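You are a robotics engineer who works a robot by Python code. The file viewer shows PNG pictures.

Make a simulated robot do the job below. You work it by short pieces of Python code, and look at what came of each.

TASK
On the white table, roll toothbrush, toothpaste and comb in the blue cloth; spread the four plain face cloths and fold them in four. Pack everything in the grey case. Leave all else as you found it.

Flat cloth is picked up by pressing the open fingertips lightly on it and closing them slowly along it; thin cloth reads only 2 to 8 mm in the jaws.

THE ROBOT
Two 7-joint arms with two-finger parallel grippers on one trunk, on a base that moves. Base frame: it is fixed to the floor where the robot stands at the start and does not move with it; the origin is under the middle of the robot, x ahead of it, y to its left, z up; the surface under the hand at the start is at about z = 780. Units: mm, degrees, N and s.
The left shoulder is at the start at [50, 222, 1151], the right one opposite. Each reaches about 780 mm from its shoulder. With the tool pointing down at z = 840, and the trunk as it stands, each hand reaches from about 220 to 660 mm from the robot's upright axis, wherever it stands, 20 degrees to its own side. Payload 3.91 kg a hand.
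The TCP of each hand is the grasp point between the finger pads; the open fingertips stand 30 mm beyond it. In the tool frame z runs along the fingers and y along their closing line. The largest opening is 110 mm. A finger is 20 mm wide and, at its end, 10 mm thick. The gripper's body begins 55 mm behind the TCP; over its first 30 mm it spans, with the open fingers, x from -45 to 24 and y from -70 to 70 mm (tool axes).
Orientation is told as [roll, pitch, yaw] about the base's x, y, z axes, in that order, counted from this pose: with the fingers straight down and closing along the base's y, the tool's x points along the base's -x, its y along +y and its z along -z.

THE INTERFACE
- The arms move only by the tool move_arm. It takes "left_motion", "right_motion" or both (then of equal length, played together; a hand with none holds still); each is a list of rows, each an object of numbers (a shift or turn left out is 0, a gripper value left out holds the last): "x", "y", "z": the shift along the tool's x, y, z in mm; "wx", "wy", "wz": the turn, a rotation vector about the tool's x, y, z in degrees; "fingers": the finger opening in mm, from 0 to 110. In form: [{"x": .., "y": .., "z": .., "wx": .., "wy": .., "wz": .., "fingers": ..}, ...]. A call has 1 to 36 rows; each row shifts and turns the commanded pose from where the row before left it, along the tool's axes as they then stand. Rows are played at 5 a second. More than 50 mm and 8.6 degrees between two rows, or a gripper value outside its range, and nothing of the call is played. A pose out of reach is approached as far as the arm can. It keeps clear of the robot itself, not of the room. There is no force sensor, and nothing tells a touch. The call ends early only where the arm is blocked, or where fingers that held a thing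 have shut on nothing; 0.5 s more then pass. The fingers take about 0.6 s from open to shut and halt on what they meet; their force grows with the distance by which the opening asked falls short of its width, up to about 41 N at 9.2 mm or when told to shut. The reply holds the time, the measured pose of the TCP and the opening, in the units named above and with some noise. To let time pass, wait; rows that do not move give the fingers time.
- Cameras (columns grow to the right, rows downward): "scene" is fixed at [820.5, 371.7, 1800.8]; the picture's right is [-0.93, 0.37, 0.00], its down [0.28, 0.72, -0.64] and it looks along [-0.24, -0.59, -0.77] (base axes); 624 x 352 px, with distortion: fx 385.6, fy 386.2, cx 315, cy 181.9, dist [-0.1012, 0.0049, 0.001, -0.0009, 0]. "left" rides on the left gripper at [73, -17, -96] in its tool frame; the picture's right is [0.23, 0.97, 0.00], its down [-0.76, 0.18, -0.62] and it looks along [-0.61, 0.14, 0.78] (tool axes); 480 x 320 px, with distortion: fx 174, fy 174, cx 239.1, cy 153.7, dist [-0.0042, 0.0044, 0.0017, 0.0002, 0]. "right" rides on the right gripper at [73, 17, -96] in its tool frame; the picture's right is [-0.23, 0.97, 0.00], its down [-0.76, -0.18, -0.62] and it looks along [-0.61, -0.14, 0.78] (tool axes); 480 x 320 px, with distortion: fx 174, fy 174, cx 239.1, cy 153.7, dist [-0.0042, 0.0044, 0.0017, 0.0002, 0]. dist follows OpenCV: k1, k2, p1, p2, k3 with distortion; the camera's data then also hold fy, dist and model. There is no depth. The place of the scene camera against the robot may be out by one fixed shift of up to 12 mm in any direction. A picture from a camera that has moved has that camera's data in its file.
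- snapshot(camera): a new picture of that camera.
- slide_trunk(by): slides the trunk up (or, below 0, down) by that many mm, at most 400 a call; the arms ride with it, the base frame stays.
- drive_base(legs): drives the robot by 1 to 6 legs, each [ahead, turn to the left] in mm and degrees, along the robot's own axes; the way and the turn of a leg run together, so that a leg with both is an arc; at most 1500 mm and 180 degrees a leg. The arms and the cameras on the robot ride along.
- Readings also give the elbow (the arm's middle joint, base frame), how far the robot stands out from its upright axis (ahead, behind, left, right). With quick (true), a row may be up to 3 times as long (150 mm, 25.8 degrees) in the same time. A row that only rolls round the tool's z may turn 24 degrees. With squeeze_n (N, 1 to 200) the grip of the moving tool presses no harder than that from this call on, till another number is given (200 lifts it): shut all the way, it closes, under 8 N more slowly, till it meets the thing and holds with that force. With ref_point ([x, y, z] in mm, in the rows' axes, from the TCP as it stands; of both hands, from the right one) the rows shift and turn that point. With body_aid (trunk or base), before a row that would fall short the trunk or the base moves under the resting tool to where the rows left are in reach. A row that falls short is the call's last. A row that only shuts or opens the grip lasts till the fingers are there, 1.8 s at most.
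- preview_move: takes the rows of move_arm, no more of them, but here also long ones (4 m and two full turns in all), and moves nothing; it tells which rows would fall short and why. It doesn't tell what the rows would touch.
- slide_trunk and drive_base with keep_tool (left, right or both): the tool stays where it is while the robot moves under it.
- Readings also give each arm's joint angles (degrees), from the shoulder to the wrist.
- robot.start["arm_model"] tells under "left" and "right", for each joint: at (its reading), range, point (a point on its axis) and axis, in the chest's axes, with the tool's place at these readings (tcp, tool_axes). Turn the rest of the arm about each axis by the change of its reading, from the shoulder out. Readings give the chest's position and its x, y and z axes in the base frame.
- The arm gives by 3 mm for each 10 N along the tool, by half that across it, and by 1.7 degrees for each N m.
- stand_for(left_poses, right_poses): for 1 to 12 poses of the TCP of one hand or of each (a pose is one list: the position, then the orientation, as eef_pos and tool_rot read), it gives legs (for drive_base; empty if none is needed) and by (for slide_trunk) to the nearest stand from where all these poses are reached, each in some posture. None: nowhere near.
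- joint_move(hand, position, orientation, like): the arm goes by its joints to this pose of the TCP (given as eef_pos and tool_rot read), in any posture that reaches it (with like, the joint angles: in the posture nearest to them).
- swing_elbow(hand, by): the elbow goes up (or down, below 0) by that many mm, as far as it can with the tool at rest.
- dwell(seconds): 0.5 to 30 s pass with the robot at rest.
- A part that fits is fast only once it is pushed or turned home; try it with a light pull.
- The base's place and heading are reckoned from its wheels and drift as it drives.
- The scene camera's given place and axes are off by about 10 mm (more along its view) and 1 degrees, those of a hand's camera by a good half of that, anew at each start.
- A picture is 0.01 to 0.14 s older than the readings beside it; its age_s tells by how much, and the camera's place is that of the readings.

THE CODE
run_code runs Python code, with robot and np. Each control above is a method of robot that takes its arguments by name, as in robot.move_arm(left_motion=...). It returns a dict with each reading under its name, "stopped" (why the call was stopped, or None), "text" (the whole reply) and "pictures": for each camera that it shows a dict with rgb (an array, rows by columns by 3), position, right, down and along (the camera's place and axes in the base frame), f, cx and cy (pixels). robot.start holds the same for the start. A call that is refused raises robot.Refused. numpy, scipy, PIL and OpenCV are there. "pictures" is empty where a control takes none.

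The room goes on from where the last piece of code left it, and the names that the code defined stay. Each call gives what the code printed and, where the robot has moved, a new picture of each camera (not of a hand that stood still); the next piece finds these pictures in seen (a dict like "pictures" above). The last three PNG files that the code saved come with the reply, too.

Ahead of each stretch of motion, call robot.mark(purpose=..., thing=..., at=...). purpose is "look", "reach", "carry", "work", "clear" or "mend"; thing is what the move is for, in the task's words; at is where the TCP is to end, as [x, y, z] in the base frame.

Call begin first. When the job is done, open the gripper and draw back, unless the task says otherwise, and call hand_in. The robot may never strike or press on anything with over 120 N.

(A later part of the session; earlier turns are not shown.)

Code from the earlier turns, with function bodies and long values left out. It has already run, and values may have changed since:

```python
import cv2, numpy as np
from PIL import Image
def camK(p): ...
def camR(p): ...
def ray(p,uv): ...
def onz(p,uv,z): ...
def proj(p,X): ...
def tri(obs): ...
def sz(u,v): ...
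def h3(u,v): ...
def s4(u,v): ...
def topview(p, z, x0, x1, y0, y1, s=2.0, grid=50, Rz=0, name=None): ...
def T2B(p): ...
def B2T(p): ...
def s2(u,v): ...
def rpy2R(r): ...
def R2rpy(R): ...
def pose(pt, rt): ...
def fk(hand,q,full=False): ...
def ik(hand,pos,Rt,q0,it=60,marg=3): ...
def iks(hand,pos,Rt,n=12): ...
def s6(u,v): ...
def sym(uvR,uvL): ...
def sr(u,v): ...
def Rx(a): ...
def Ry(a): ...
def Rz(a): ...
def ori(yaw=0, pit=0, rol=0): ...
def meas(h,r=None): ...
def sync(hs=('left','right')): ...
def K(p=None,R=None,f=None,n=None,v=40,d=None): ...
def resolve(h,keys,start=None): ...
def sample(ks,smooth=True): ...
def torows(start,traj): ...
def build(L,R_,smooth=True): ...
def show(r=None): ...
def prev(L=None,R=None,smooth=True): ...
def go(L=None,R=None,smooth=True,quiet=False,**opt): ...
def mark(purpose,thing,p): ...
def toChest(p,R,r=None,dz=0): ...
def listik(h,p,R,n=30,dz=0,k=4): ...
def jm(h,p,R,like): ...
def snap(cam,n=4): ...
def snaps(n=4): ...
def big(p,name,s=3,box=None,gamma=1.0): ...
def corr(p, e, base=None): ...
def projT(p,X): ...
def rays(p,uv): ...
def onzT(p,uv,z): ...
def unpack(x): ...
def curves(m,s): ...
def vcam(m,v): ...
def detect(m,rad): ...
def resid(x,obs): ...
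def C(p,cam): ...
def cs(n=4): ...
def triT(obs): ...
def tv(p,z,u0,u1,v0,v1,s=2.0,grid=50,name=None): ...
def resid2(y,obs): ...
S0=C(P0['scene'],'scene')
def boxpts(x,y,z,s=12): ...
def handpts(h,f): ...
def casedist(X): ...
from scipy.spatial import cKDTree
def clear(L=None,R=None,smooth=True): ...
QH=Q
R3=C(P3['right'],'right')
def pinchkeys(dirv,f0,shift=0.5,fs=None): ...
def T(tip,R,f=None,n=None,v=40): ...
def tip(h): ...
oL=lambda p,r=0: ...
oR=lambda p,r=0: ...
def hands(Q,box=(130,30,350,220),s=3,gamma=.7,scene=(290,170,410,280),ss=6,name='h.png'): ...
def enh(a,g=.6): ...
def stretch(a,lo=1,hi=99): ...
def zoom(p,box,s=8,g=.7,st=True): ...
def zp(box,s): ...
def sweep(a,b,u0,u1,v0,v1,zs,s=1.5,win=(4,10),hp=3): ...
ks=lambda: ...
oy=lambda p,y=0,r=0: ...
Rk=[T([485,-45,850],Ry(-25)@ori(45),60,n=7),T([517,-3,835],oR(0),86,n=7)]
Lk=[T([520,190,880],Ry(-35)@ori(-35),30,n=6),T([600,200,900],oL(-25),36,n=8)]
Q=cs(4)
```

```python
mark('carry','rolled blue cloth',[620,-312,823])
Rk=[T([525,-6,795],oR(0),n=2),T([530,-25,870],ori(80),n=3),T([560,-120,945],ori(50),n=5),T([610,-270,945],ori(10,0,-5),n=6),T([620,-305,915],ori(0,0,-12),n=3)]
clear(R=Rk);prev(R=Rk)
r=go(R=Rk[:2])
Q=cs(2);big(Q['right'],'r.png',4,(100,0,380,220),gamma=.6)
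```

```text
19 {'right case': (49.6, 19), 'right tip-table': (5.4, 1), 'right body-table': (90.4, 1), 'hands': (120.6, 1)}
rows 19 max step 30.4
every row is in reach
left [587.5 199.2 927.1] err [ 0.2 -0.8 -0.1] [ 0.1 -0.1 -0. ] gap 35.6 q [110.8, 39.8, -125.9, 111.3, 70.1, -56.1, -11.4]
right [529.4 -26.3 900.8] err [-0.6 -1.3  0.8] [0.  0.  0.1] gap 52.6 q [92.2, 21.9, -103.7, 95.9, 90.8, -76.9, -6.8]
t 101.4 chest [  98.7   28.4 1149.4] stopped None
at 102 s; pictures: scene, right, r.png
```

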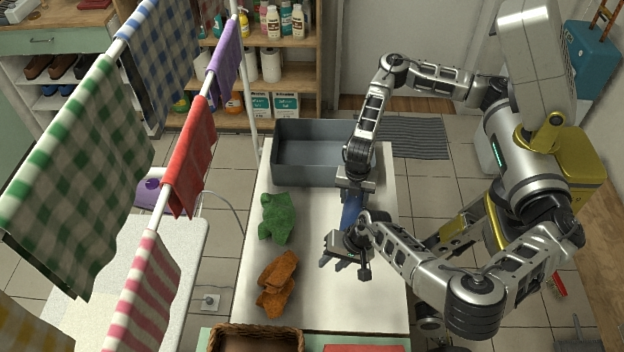

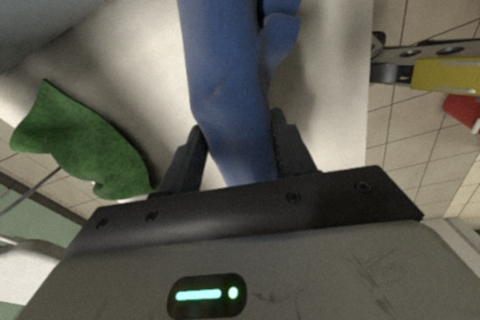

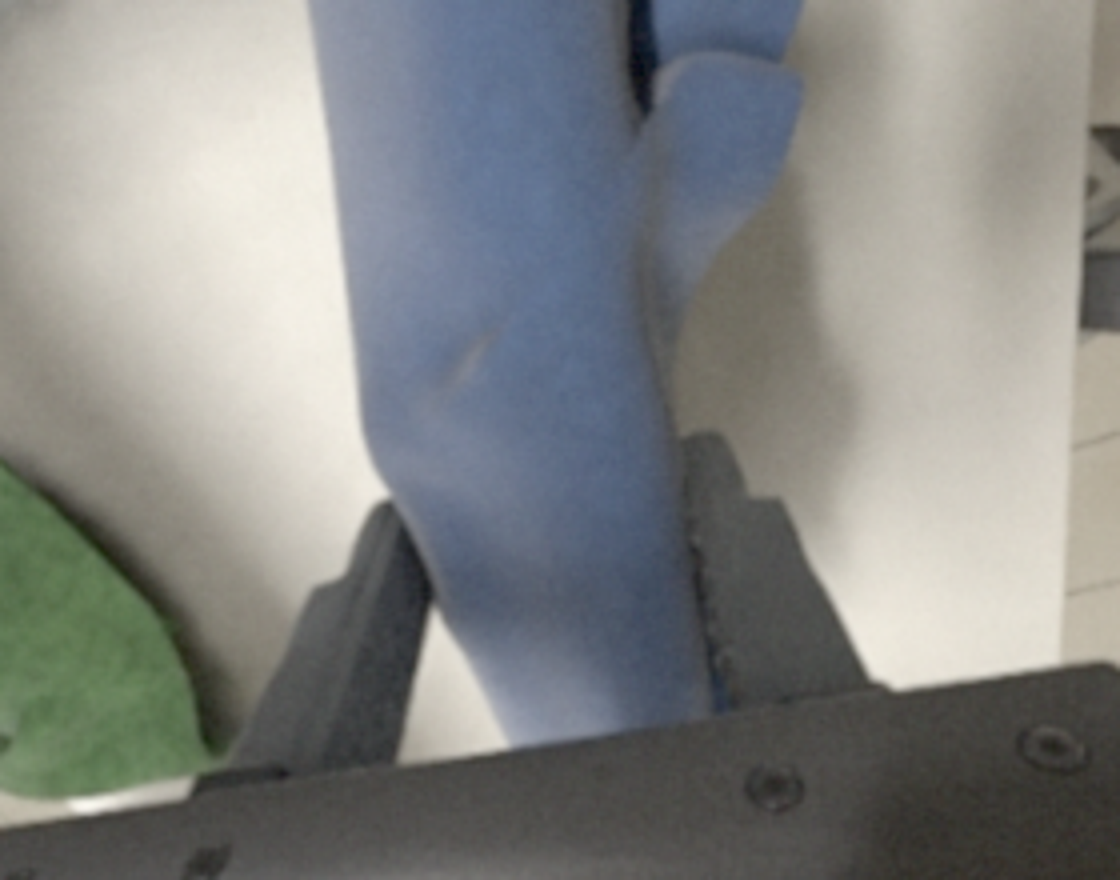

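```python
Rk=[T([535,-32,925],ori(70),n=2),T([565,-130,948],ori(42),n=4),T([612,-275,940],ori(6,0,-6),n=5),T([622,-312,880],ori(0,0,-12),n=3),T([622,-318,825],ori(0,0,-12),n=2)]
clear(R=Rk)
r=go(R=Rk)
Q=cs(2);big(Q['right'],'r.png',3,gamma=.6);big(Q['scene'],'s.png',7,(260,100,400,200))
```

```text
16 {'right case': (25.5, 16), 'right tip-table': (39.8, 16), 'right body-table': (116.3, 16), 'hands': (133.9, 1)}
left [587.4 199.  927.1] err [ 0.  -1.  -0.1] [ 0.1 -0.1 -0. ] gap 35.6 q [110.6, 39.7, -126.0, 111.2, 69.9, -56.0, -11.2]
right [ 620.9 -312.8  854.5] err [-1.1 -1.1  0.2] [ 0.2 -0.  -0. ] gap 52.6 q [89.6, 43.1, -111.7, 73.4, 85.6, -74.9, 32.0]
t 108.4 chest [  98.5   28.3 1150.8] stopped None
at 109 s; pictures: scene, right, r.png, s.png
```

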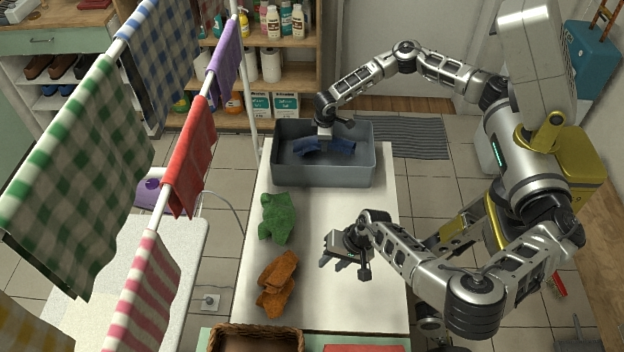

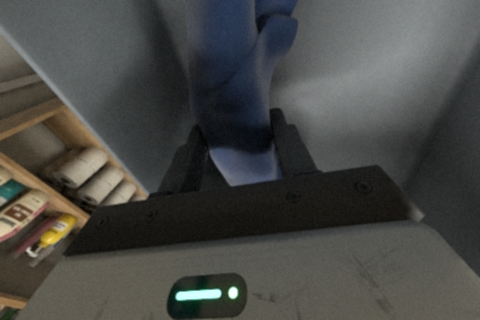

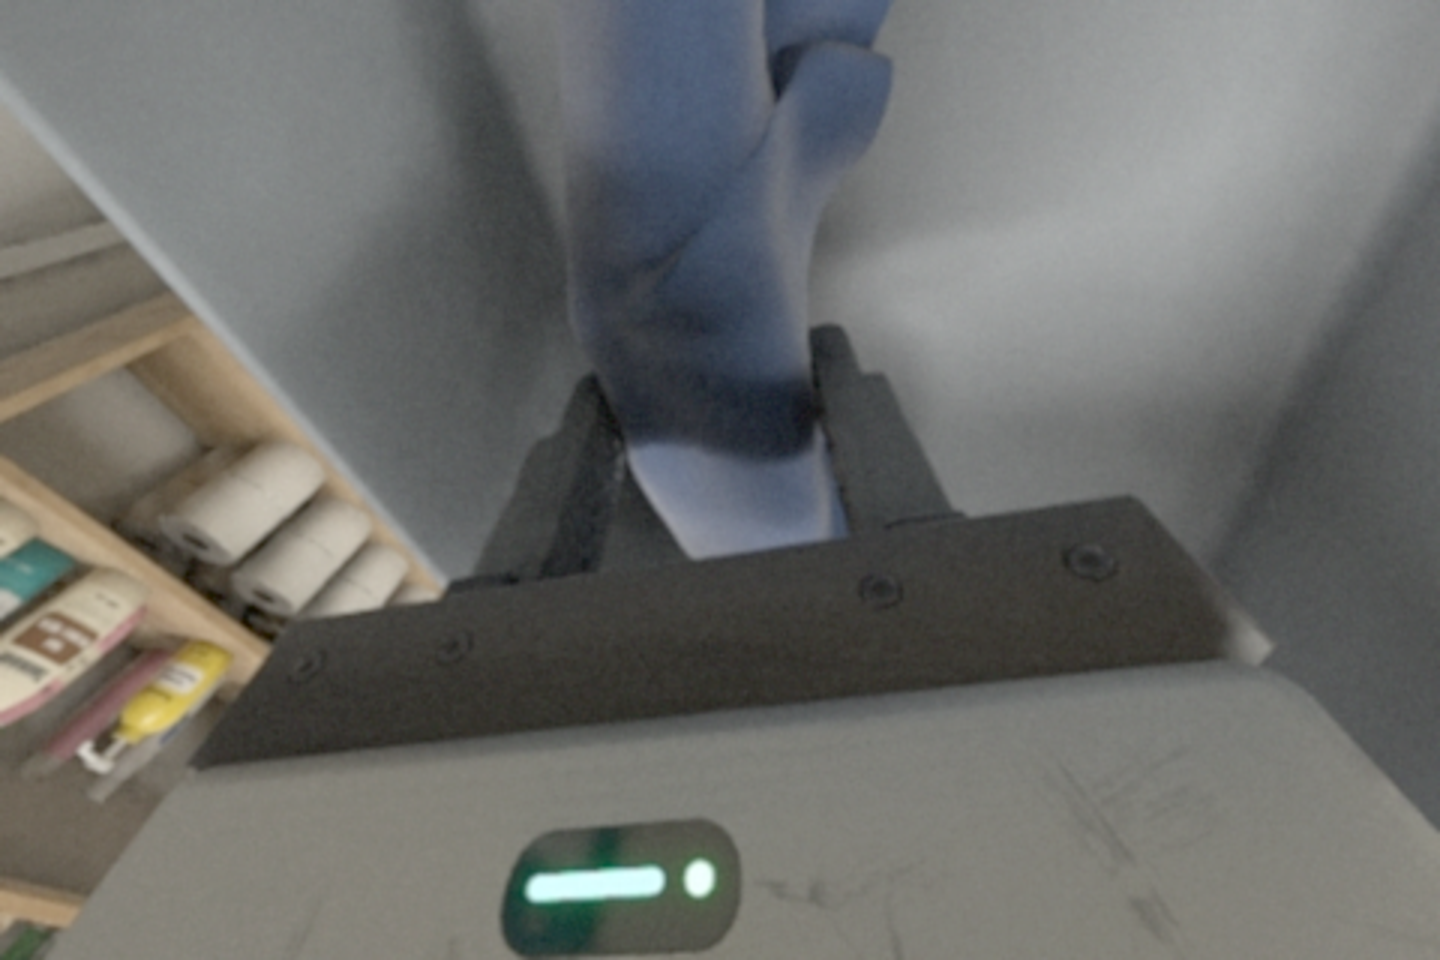

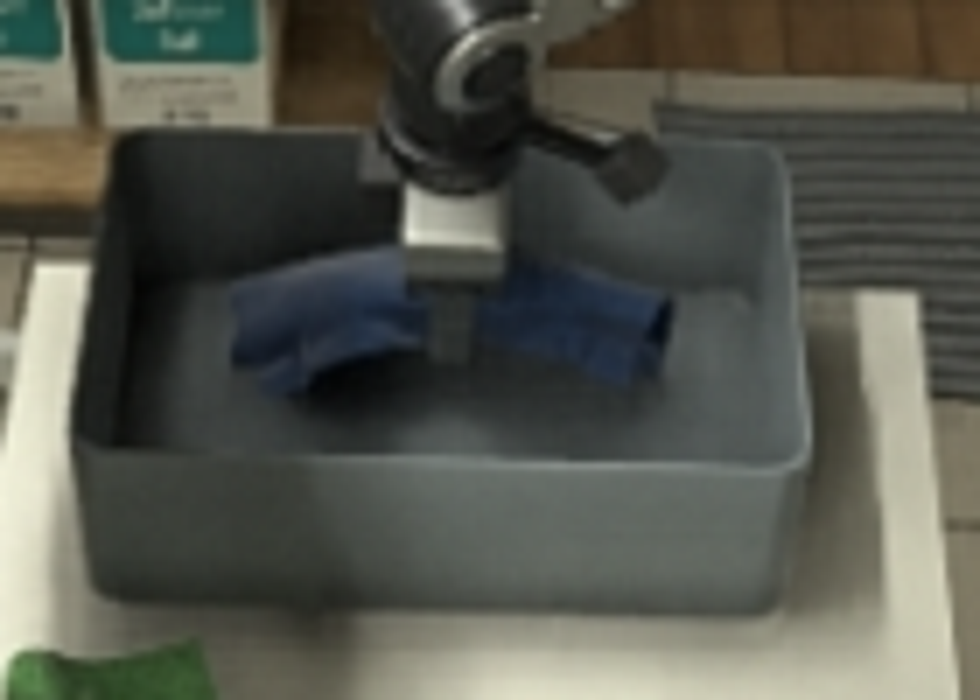

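```python
Rk=[T([622,-322,808],ori(0,0,-11),n=2),T([622,-318,793],ori(0,0,-7),n=3)]
clear(R=Rk)
r=go(R=Rk)
```

```text
5 {'right case': (3.8, 5), 'right tip-table': (10.0, 5), 'right body-table': (90.4, 5), 'hands': (388.1, 1)}
left [587.4 199.  927.1] err [ 0.  -1.  -0.1] [ 0.1 -0.1 -0. ] gap 35.6 q [110.6, 39.7, -126.0, 111.2, 69.9, -56.0, -11.3]
right [ 621.2 -315.4  823.7] err [-0.8 -1.   0.9] [ 0.1  0.1 -0.1] gap 52.2 q [84.8, 43.5, -109.5, 69.4, 88.2, -70.2, 27.6]
t 113.1 chest [  98.5   28.2 1150.8] stopped None
at 113 s; pictures: scene, right
```

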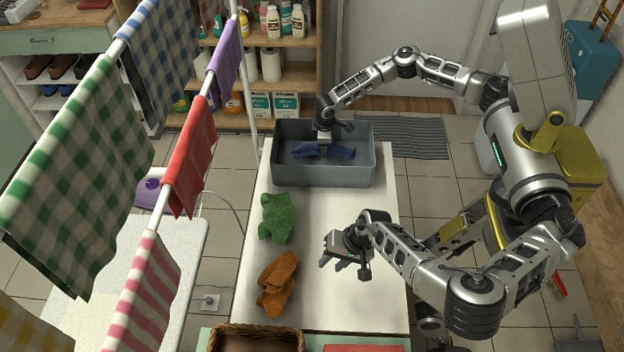

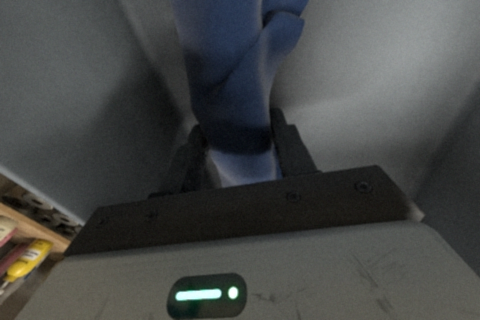

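```python
r=go(R=[K(d=[0,2,-3],n=2)])
mark('clear','rolled blue cloth',[625,-285,960])
r=go(R=[K(f=66,n=1),K(n=1)],smooth=False,quiet=True)
Rk=[K(d=[0,4,30],n=2),T([630,-285,930],ori(10,0,-3),50,n=3)]
clear(R=Rk)
r=go(R=Rk)
Q=cs(3);big(Q['right'],'r.png',3,gamma=.6);big(Q['scene'],'s.png',7,(260,100,400,200),gamma=.7)
```

```text
left [587.4 199.  927.1] err [ 0.  -1.  -0.1] [ 0.1 -0.1 -0. ] gap 35.6 q [110.6, 39.7, -126.0, 111.2, 69.9, -56.0, -11.3]
right [ 621.1 -313.5  820.3] err [-0.9 -1.2  0.5] [-0.1 -0.1 -0.1] gap 52.2 q [84.4, 43.2, -109.5, 69.4, 87.7, -69.8, 28.1]
t 113.9 chest [  98.5   28.3 1150.8] stopped None
5 {'right case': (7.9, 1), 'right tip-table': (16.2, 1), 'right body-table': (98.8, 1), 'hands': (381.2, 5)}
left [587.3 198.9 927.2] err [-0.  -1.1  0. ] [ 0.1 -0.1 -0. ] gap 35.6 q [110.7, 39.8, -126.0, 111.3, 70.0, -56.1, -11.3]
right [ 628.6 -284.6  960.8] err [-1.4 -1.2  0.8] [ 0.2 -0.2 -0.3] gap 51.1 q [98.1, 45.4, -103.2, 75.2, 94.9, -85.5, 18.9]
t 116.3 chest [  98.4   28.2 1150. ] stopped None
at 116 s; pictures: scene, right, r.png, s.png
```

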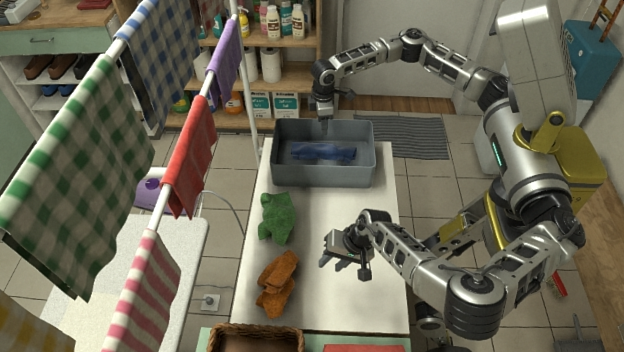

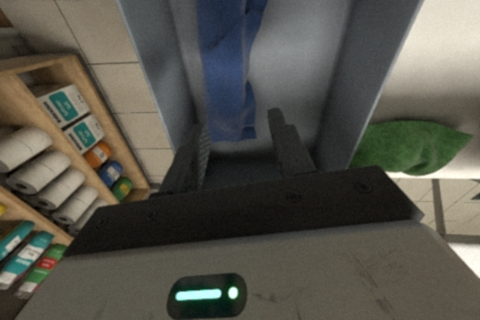

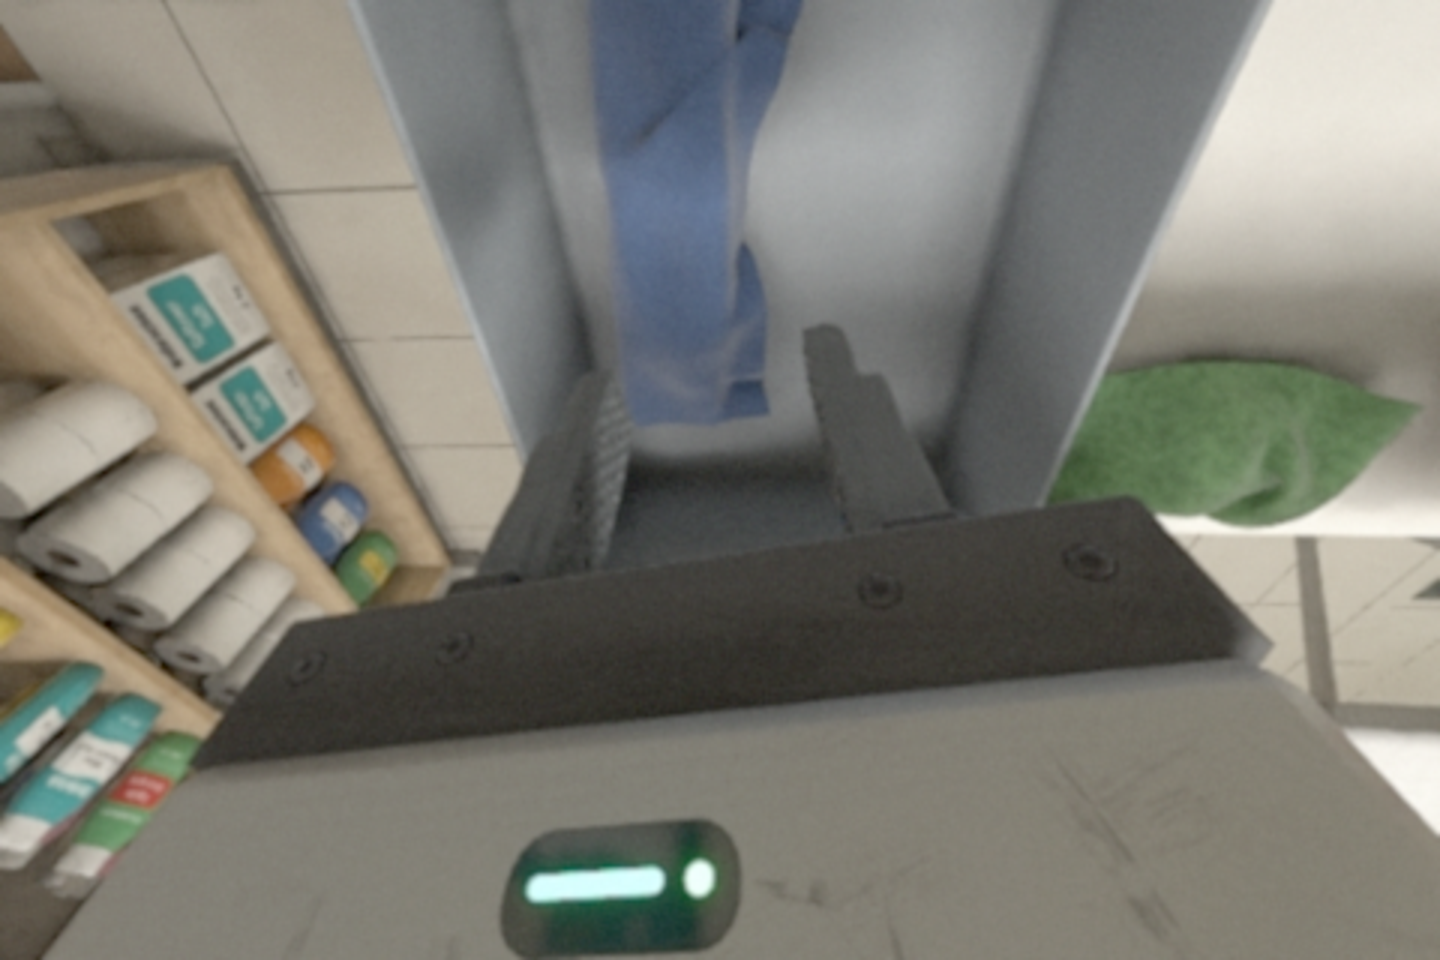

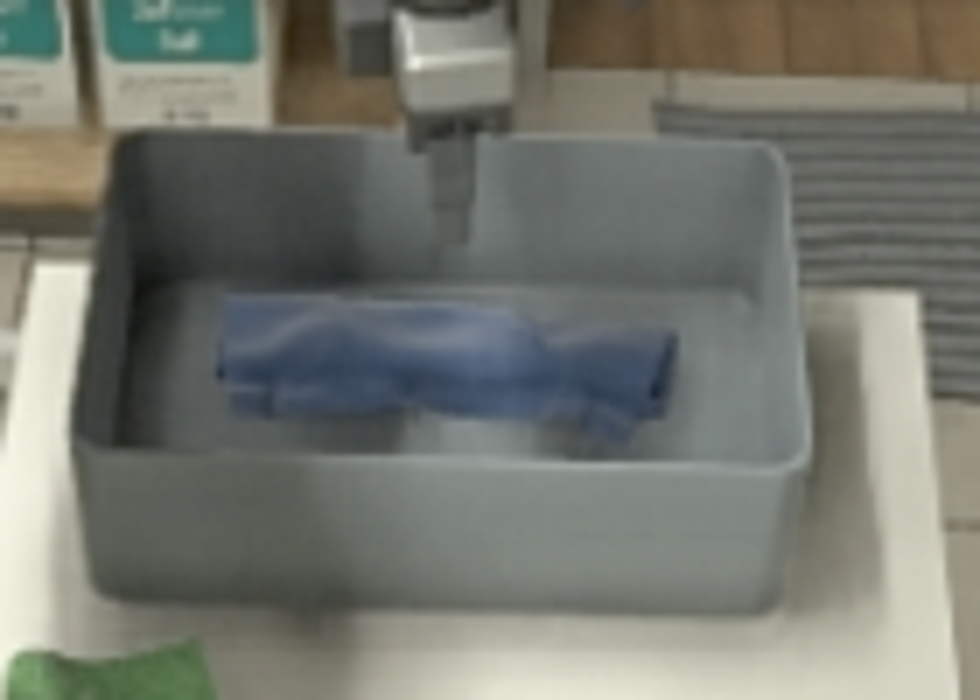

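```python
def curve3d(ca,pa,cb,pb,z0=778,z1=860):
    pb=np.array(pb,float);t=np.linspace(0,len(pb)-1,600);B=np.stack([np.interp(t,np.arange(len(pb)),pb[:,i]) for i in (0,1)],1);tr=cKDTree(B);out=[]
    for uv in pa:
        zs=np.arange(z0,z1,.5);X=np.array([onzT(ca,[uv],z)[0] for z in zs]);d=tr.query(projT(cb,X))[0];i=d.argmin();out.append(np.r_[X[i],d[i]])
    return np.array(out)
eA=[h3(*p) for p in [(20,184),(70,184),(120,176),(170,168),(220,166),(280,173),(350,187),(410,202),(460,222),(510,258),(550,295),(580,322),(620,329),(655,323),(675,325)]]
eB=[h3(*p) for p in [(445,0),(480,52),(520,108),(560,160),(590,220),(608,275),(614,340),(617,402)]]
eS=[sz(*p) for p in [(443,461),(452,495),(466,535),(480,572),(474,605),(450,648),(436,685),(415,720)]]
np.set_printoptions(suppress=True,linewidth=160)
print(np.hstack([curve3d(QH['left'],eA,R3,eB),curve3d(QH['left'],eA,S0,eS)]).round(1))
Q=cs(6);big(Q['scene'],'s.png',10,(245,180,315,330),gamma=.7)
```

```text
[[ 726.2 -113.4  796.     0.2  735.  -127.1  785.5    0.3]
 [ 723.9 -101.3  794.     0.1  731.5 -112.7  784.5    0. ]
 [ 729.3 -102.3  778.     0.4  727.   -99.1  781.     0. ]
 [ 722.1  -84.7  778.     1.7  720.7  -82.7  780.     0. ]
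 [ 717.3  -68.5  778.     1.2  714.5  -65.   782.     0. ]
 [ 710.8  -46.1  784.     0.1  706.8  -41.4  790.     0. ]
 [ 707.9  -24.4  787.     0.1  704.9  -21.5  791.5    0. ]
 [ 709.2   -8.3  785.5    0.1  707.9   -7.3  787.5    0. ]
 [ 710.7    6.8  787.5    0.1  714.5    4.4  782.     0. ]
 [ 714.5   23.6  794.5    0.1  718.6   21.7  789.     0. ]
 [ 717.3   38.3  804.5    0.1  718.9   37.8  802.5    0. ]
 [ 719.8   49.   811.     0.1  719.3   49.1  811.5    0. ]
 [ 724.9   60.7  804.5    0.1  724.4   60.8  805.     0.1]
 [ 730.5   71.4  791.     0.1  735.1   71.3  785.5    0.3]
 [ 733.6   78.6  786.     0.   731.1   78.5  789.     2.1]]
at 116 s; pictures: s.png
```

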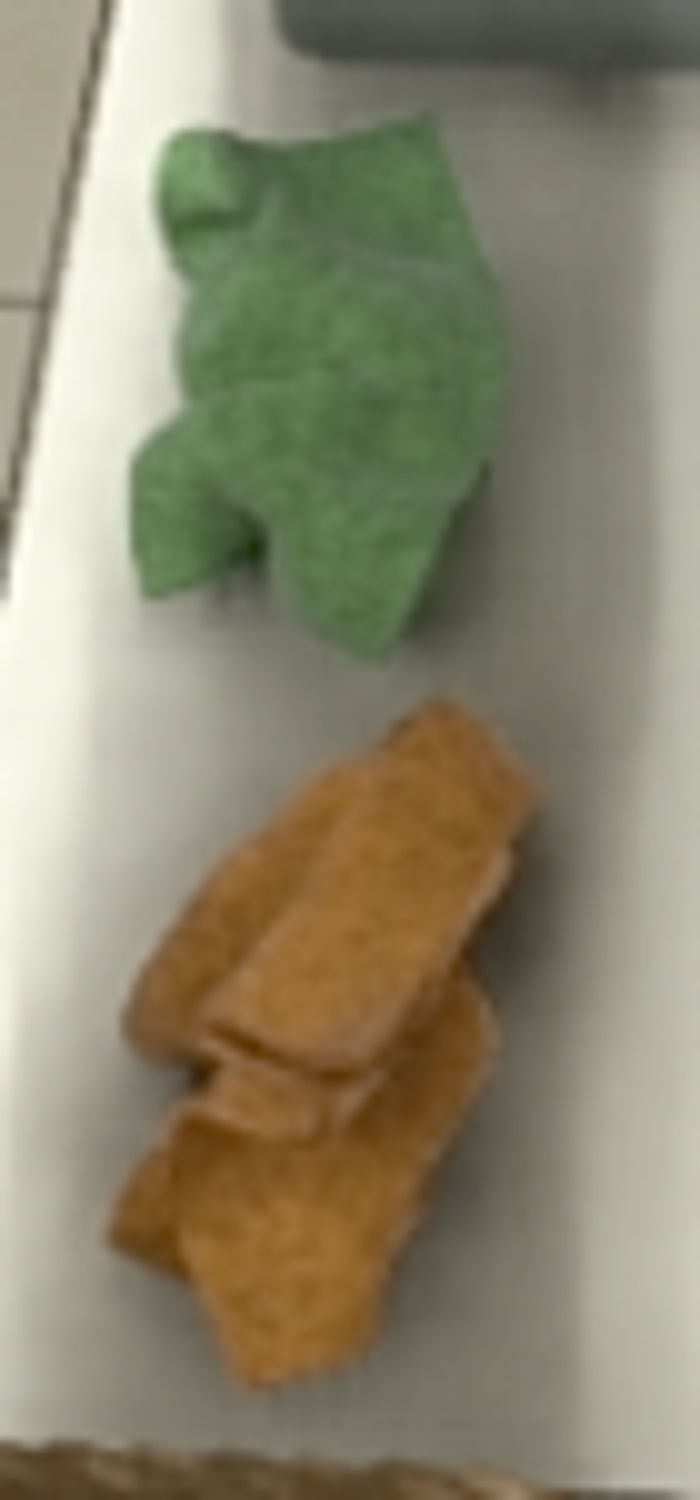

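```python
Lk=[T([680,120,875],Ry(-22)@ori(-45),32,n=6),T([732,68,835],oy(-20),32,n=6)]
Rk=[T([625,-200,945],oy(-8),40,n=4),T([615,-100,935],oy(-20),32,n=5)]
clear(Lk,Rk);prev(Lk+[T([741,68,783],oy(-20),n=4)],Rk)
mark('reach','green face cloth',[731,68,811])
r=go(Lk,Rk)
Q=cs(3);big(Q['left'],'l.png',4,(80,20,400,220),gamma=.7)
Image.fromarray(enh(tv(Q['left'],785,690,800,0,120,5,10),.7)).save('t.png')
```

```text
12 {'left case': (164.0, 12), 'left tip-table': (51.6, 12), 'left body-table': (126.7, 12), 'right case': (47.7, 8), 'right tip-table': (151.6, 12), 'right body-table': (226.7, 12), 'hands': (71.2, 12)}
rows 16 max step 22.1
every row is in reach
left [721.7  66.7 862.2] err [-0.1 -1.3 -1. ] [-0.   0.1  0.1] gap 32.8 q [86.2, 3.4, -109.9, 48.7, 84.4, -59.0, 51.7]
right [ 604.1 -100.9  963.8] err [-0.6 -0.9  0.6] [ 0.   0.3 -0.1] gap 33.1 q [100.0, 34.3, -104.4, 100.8, 77.9, -72.1, 69.1]
t 119.1 chest [  98.6   28.3 1151. ] stopped None
at 119 s; pictures: scene, right, left, l.png, t.png
```

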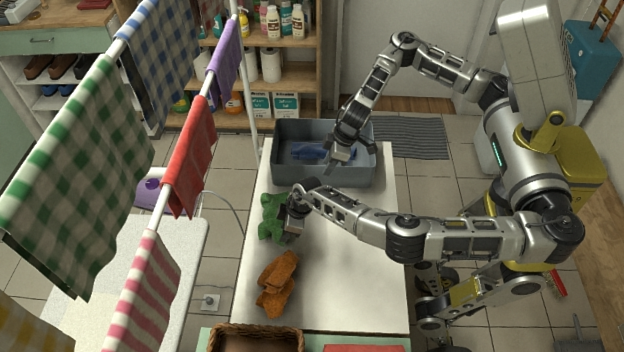

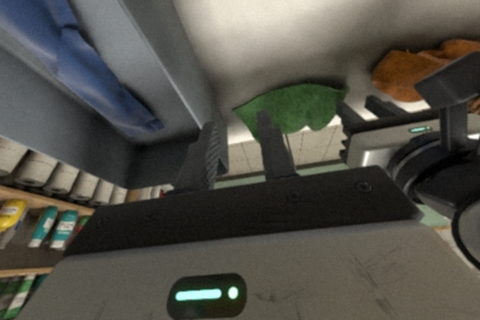

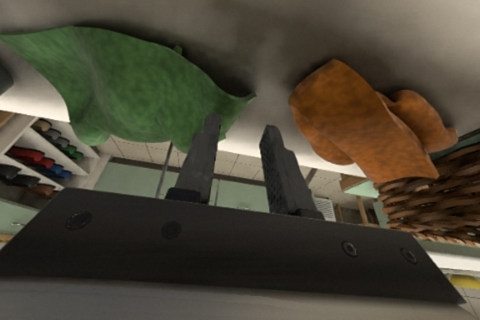

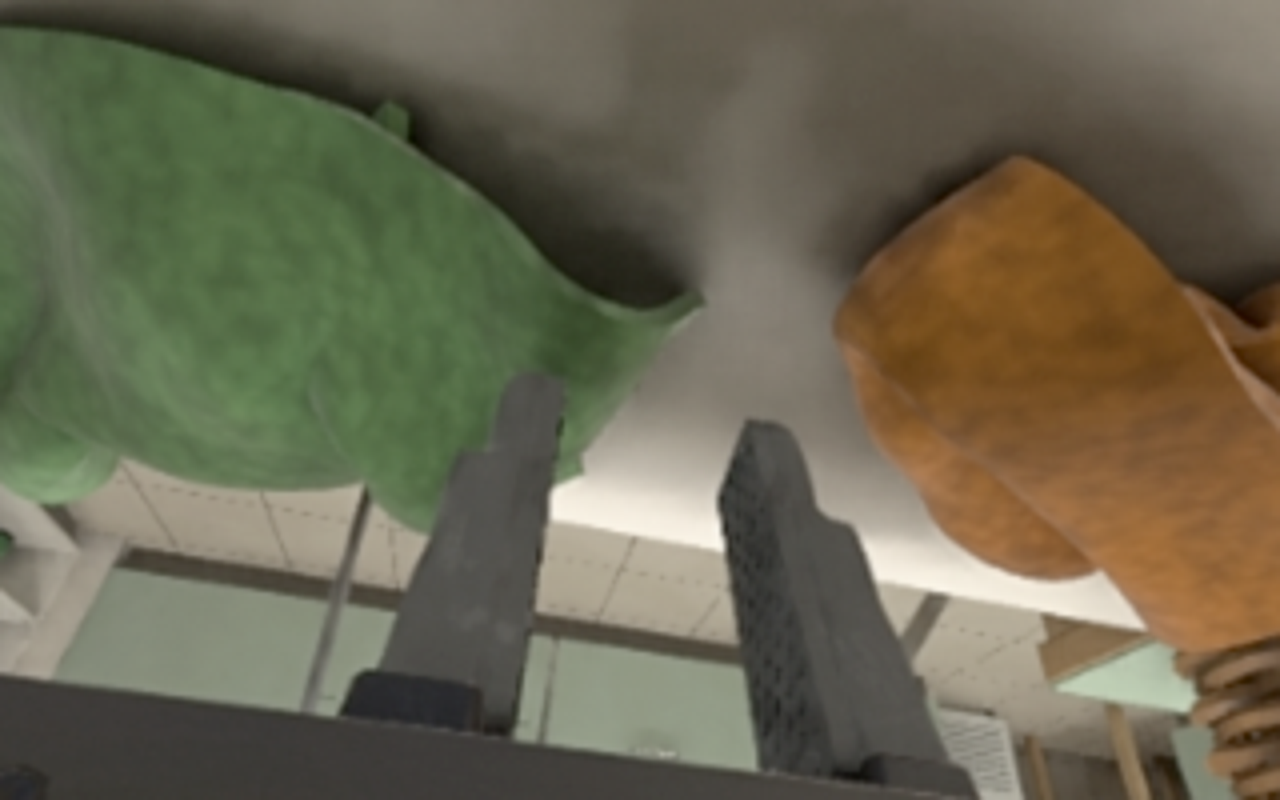

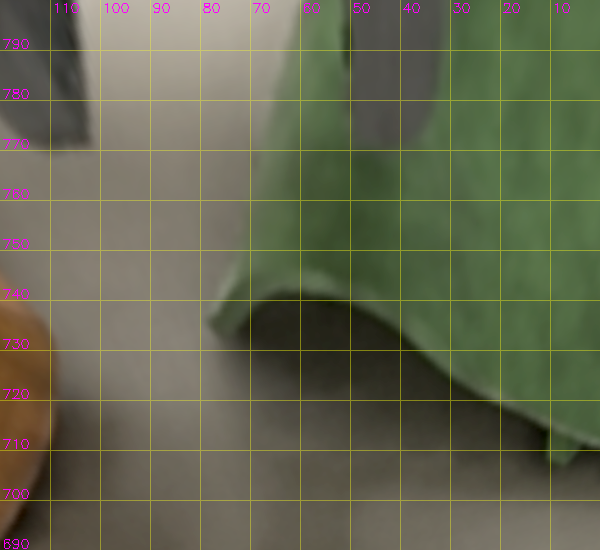

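```python
r=go(L=[T([738,66,800],oy(-20),n=2),T([739,66,783],oy(-20),n=3)],squeeze_n=25)
Q1=C(snap('left',2),'left')
mark('work','green face cloth',[729,60,811])
r=go(L=pinchkeys([0,-1,0],32,.3),smooth=False)
Q=cs(2)
big(np.hstack([Q1['rgb'][40:200,160:330],Q['left']['rgb'][40:200,160:330]]),'h.png',4,gamma=.6)
```

```text
left [728.7  65.  814.2] err [-0. -1.  3.] [-0.1 -0.2 -0.1] gap 31.7 q [78.9, -1.5, -109.0, 36.7, 83.2, -55.0, 46.0]
right [ 603.6 -100.8  964.1] err [-1.2 -0.8  0.9] [ 0.   0.2 -0.1] gap 33.1 q [100.0, 34.3, -104.4, 100.8, 77.9, -72.1, 69.1]
t 120.6 chest [  97.8   28.4 1151.1] stopped None
left [729.9  57.  814.7] err [ 1.2 -1.8  3.5] [-0.1 -0.3 -0.1] gap 4.7 q [78.5, -3.4, -108.5, 34.2, 83.3, -55.2, 45.2]
right [ 604.  -100.9  964.2] err [-0.7 -0.9  1. ] [ 0.   0.2 -0.1] gap 33.1 q [100.0, 34.3, -104.4, 100.6, 77.9, -72.1, 68.9]
t 122.3 chest [  97.8   28.3 1151. ] stopped None
at 122 s; pictures: scene, left, h.png
```

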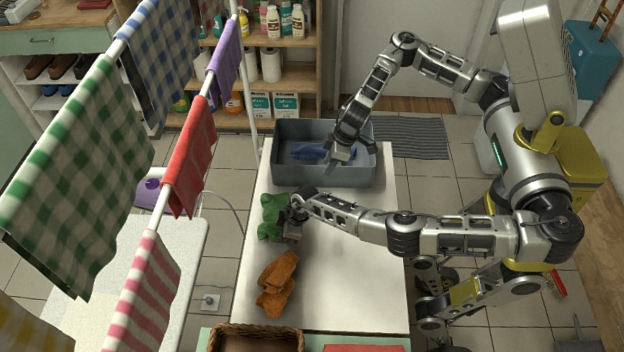

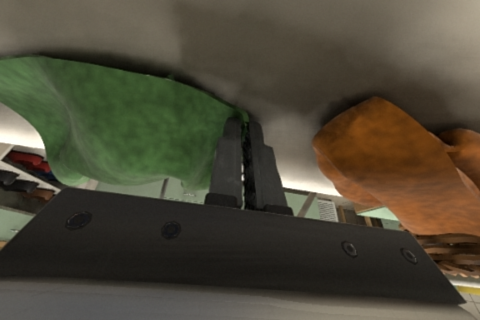

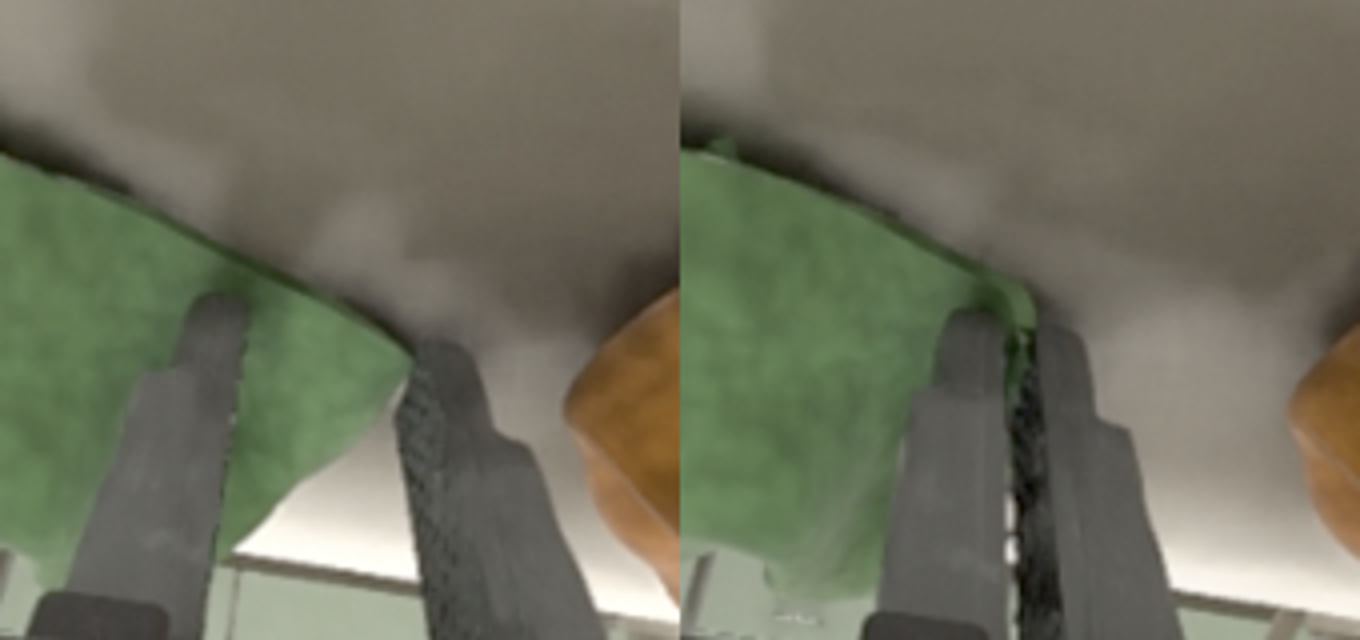

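```python
Lk=[T([733,60,805],oy(-20),n=2),T([680,80,860],oy(-20,10),n=3),T([560,140,875],oy(-20,25),n=5)]
Rk=[T([590,-100,935],oy(-10),n=10)]
clear(Lk,Rk)
mark('carry','green face cloth',[550,136,903])
r=go(Lk,Rk)
Q=cs(3);hands(Q,box=(40,0,440,220),s=2,scene=(245,170,385,290),ss=7)
```

```text
10 {'left case': (154.1, 1), 'left tip-table': (9.2, 1), 'left body-table': (84.3, 1), 'right case': (50.0, 1), 'right tip-table': (151.7, 1), 'right body-table': (227.5, 1), 'hands': (60.0, 3)}
left [550.2 135.  903.6] err [-0.5 -0.7  0.4] [-0. -0.  0.] gap 4.7 q [102.8, 25.7, -118.4, 108.2, 74.0, -71.2, 111.8]
right [ 585.1 -101.4  964.7] err [ 0.3 -1.4  0.2] [-0.1  0.2 -0.1] gap 33.1 q [99.6, 33.4, -102.4, 97.4, 88.1, -77.7, 63.8]
t 124.8 chest [  98.6   28.2 1150.7] stopped None
at 125 s; pictures: scene, right, left, h.png
```

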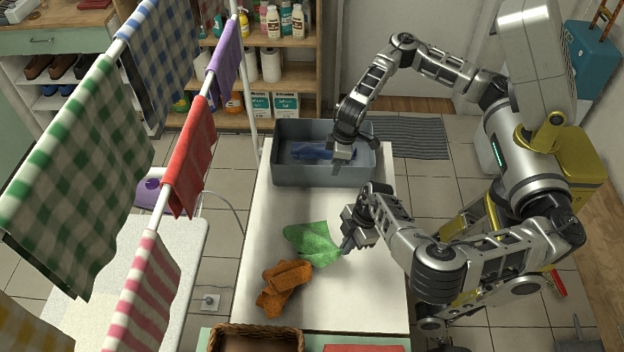

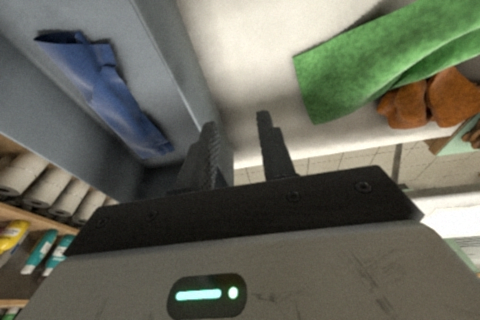

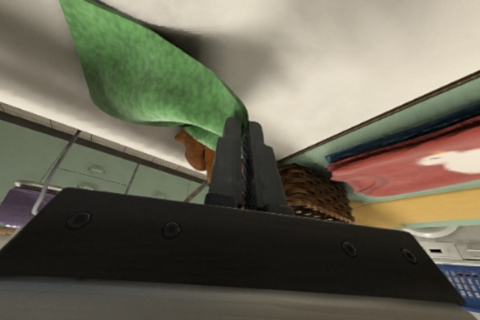

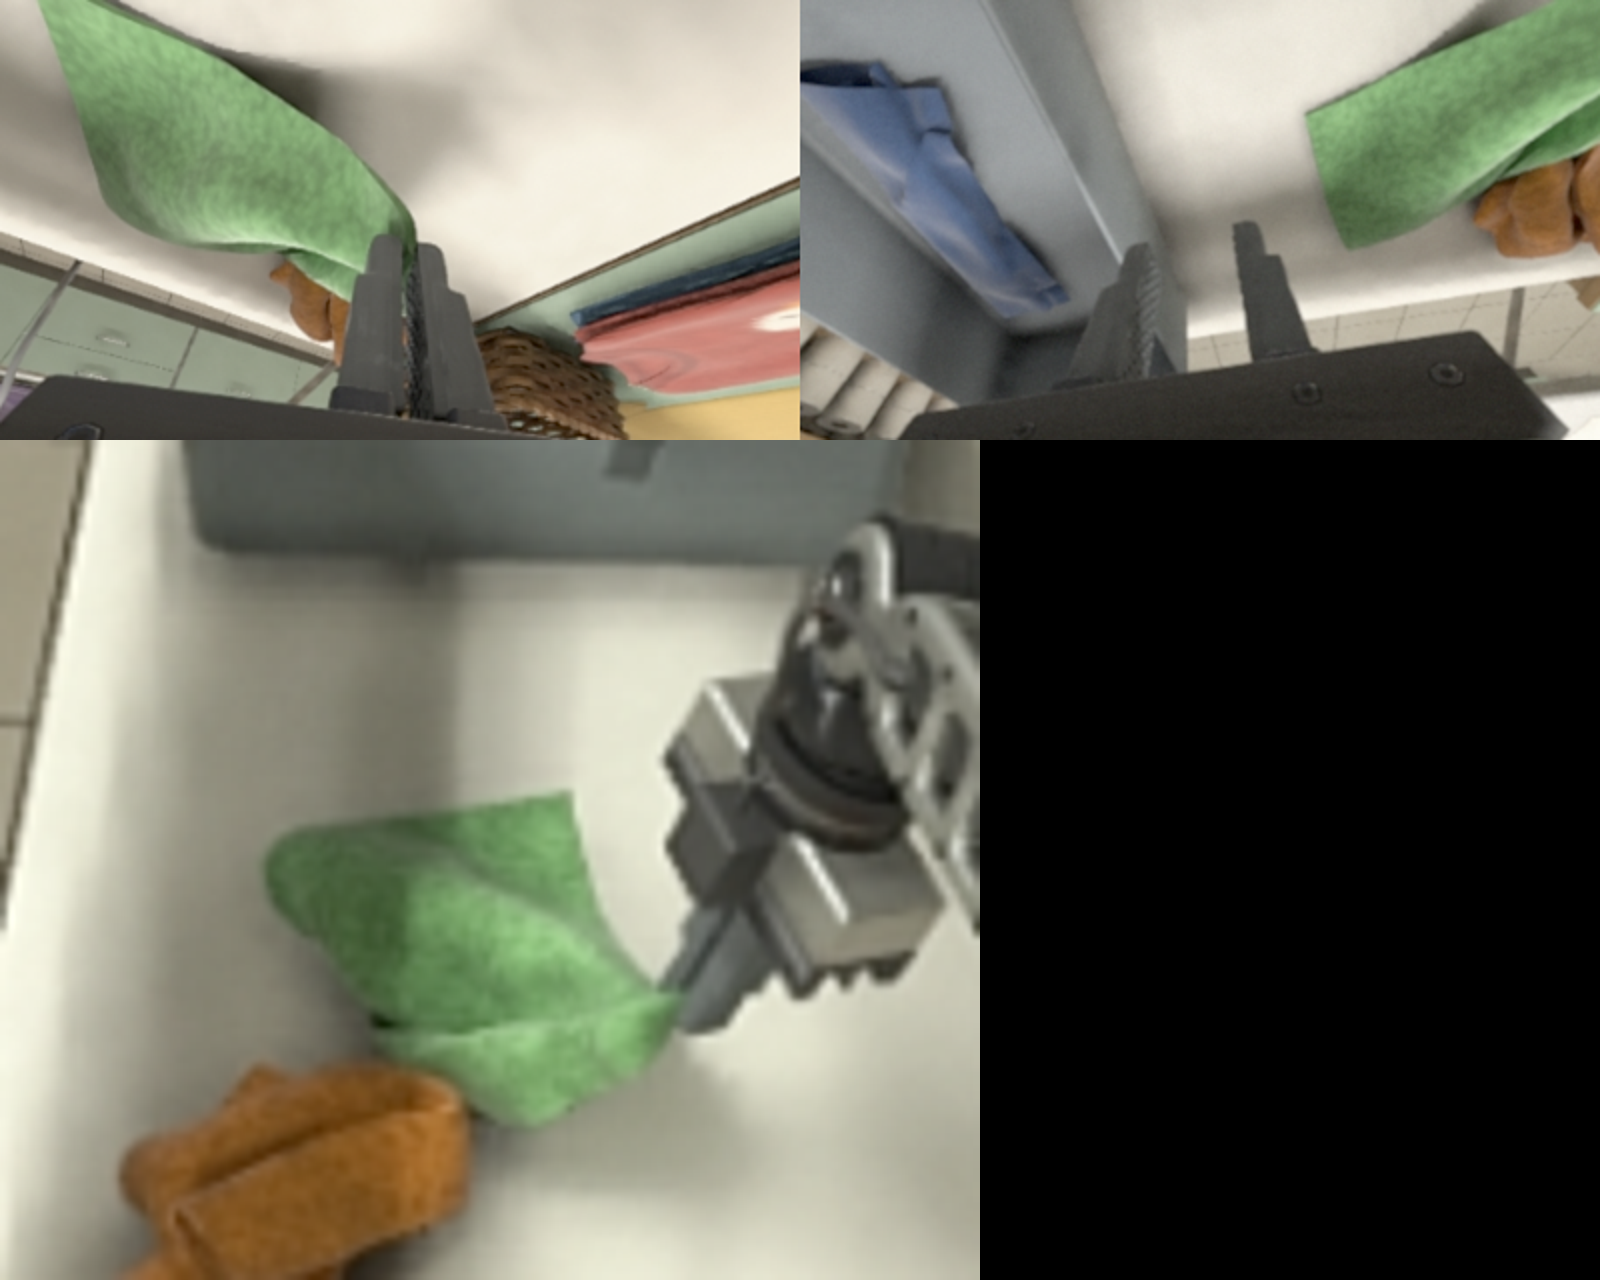

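```python
print(triT([(Q['right'],(40+(1307-800)/2,113/2)),(Q['scene'],(245+571/7,170+(792-440)/7))]))
Image.fromarray(enh(np.hstack([tv(Q['right'],783,540,800,-100,160,2.5,20),tv(Q['scene'],783,540,800,-100,160,2.5,20)]),.8)).save('t.png')
```

```text
(array([606.1, -18.3, 785.2]), [0.2, 0.2])
at 125 s; pictures: t.png
```

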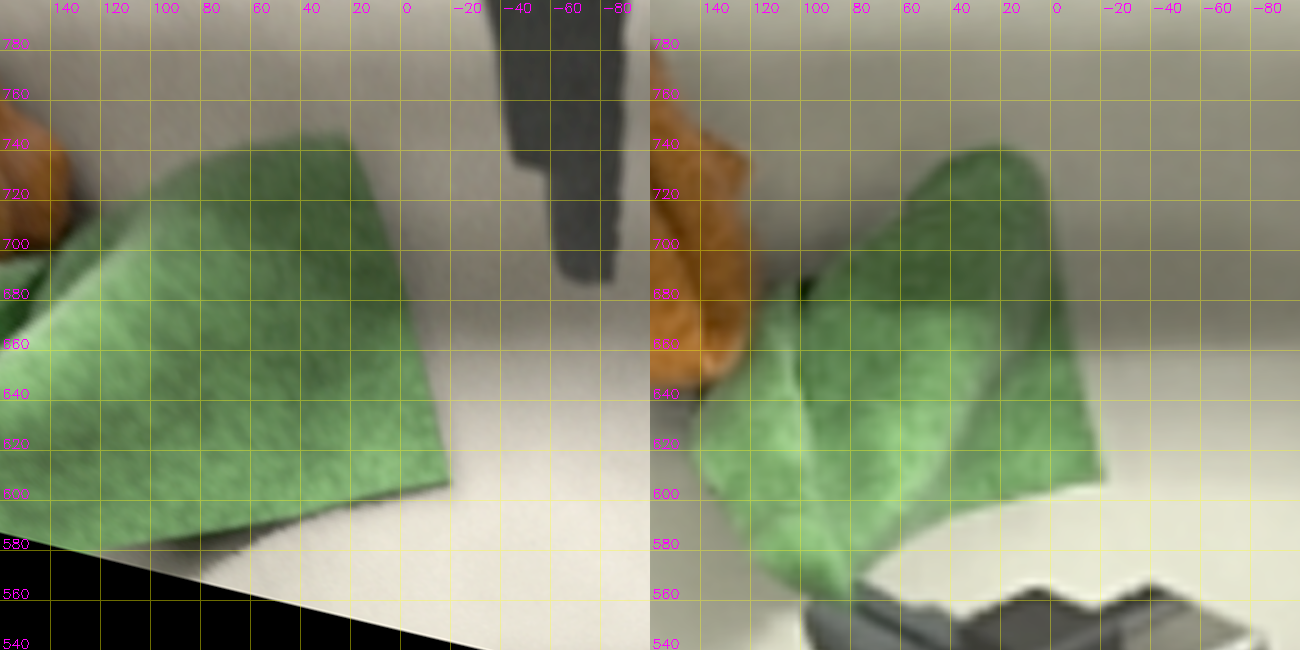

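```python
def cornerpinch(h,c,dirv,s0=19,f=30,z=781.0,pre=None,yaw=None):
    d=np.array(dirv,float);d/=np.linalg.norm(d);p=np.array(c,float)+d*s0
    return p,d
p,d=cornerpinch('right',(606,-19),(.55,.83))
RG=ori(-33)
Rk=[T([608,-25,850],ori(-25),30,n=4),T([*p,805],RG,n=2),T([*p,781],RG,n=3)]
clear(R=Rk)
mark('reach','green face cloth',[*p,811])
r=go(R=Rk)
Q1=C(snap('right',2),'right')
mark('work','green face cloth',[*p,811])
r=go(R=pinchkeys([*d,0],30,.25),smooth=False)
Q=cs(2)
big(np.hstack([Q1['rgb'][40:200,160:330],Q['right']['rgb'][40:200,160:330]]),'h.png',4,gamma=.6)
```

```text
9 {'right case': (54.6, 1), 'right tip-table': (1.0, 9), 'right body-table': (86.0, 9), 'hands': (3.4, 6)}
left [550.  135.  903.7] err [-0.7 -0.7  0.5] [-0.   0.1 -0.1] gap 4.7 q [102.8, 25.7, -118.3, 108.2, 74.2, -71.2, 111.6]
right [616.7  -3.7 813.7] err [ 0.2 -0.5  2.7] [ 0.   0.  -0.1] gap 30.2 q [81.2, 6.4, -106.5, 59.5, 91.3, -70.6, 86.7]
t 127.0 chest [  98.    28.3 1149.8] stopped None
left [550.6 134.5 903.4] err [-0.1 -1.1  0.2] [-0.1  0.1 -0.1] gap 4.7 q [102.8, 25.6, -118.2, 108.0, 74.2, -71.2, 111.5]
right [620.    0.8 814. ] err [ 0.5 -0.6  3. ] [ 0.3 -0.2 -0.2] gap 2.2 q [81.0, 5.5, -106.1, 58.0, 91.3, -70.6, 86.3]
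t 128.6 chest [  98.3   28.2 1149.7] stopped None
at 129 s; pictures: scene, right, h.png
```

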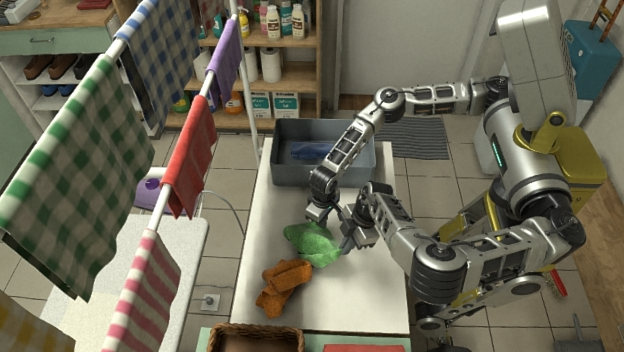

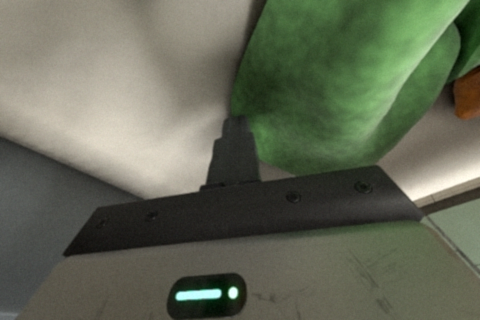

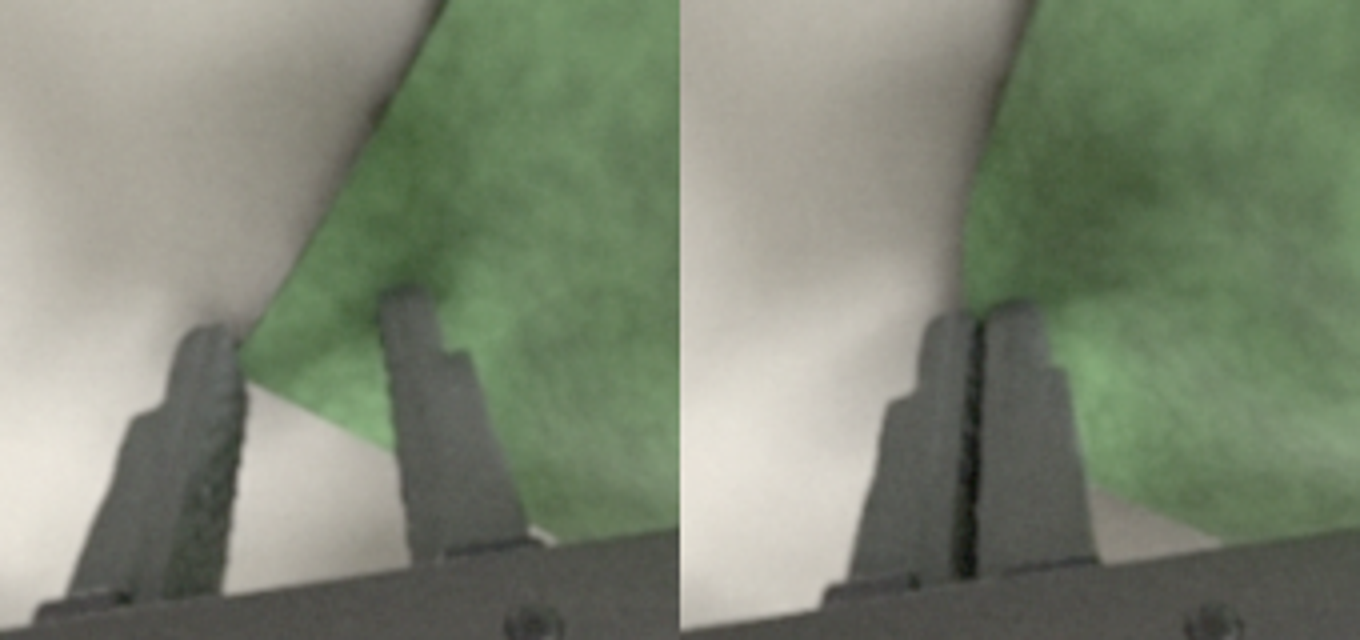

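```python
def safe(L=None,R=None,smooth=True,m=4):
    import io,contextlib
    b=io.StringIO()
    with contextlib.redirect_stdout(b): clear(L,R,smooth)
    s=b.getvalue();res=eval(s[s.index('{'):])
    bad={k:v for k,v in res.items() if (('tip' in k and v[0]<-3) or ('tip' not in k and v[0]<m))}
    print('clear',{k:v[0] for k,v in res.items()})
    assert not bad,bad
Lk=[T([560,158,890],oy(-20,25),n=2),T([555,165,950],oy(-20,25),n=3),T([545,160,1045],oy(-25,25),n=4)]
Rk=[T([615,-8,810],oy(-3,-33),n=2),T([580,-28,915],oy(-15,-30),n=3),T([545,-36,1045],oy(-25,-25),n=4)]
safe(Lk,Rk);prev(Lk,Rk)
mark('work','green face cloth',[535,160,1072])
r=go(Lk,Rk)
Q=cs(3);hands(Q,box=(0,0,480,220),s=2,scene=(245,150,405,290),ss=6)
```

```text
clear {'left case': 228.3, 'left tip-table': 97.1, 'left body-table': 172.1, 'right case': 88.0, 'right tip-table': 11.9, 'right body-table': 96.5, 'hands': 0.0}
Traceback (most recent call last):
  File "code72", line 12, in <module>
    safe(Lk,Rk);prev(Lk,Rk)
    ~~~~^^^^^^^
  File "code72", line 9, in safe
    assert not bad,bad
           ^^^^^^^
AssertionError: {'hands': (0.0, 9)}
at 129 s; pictures: none, as the robot has not moved
```

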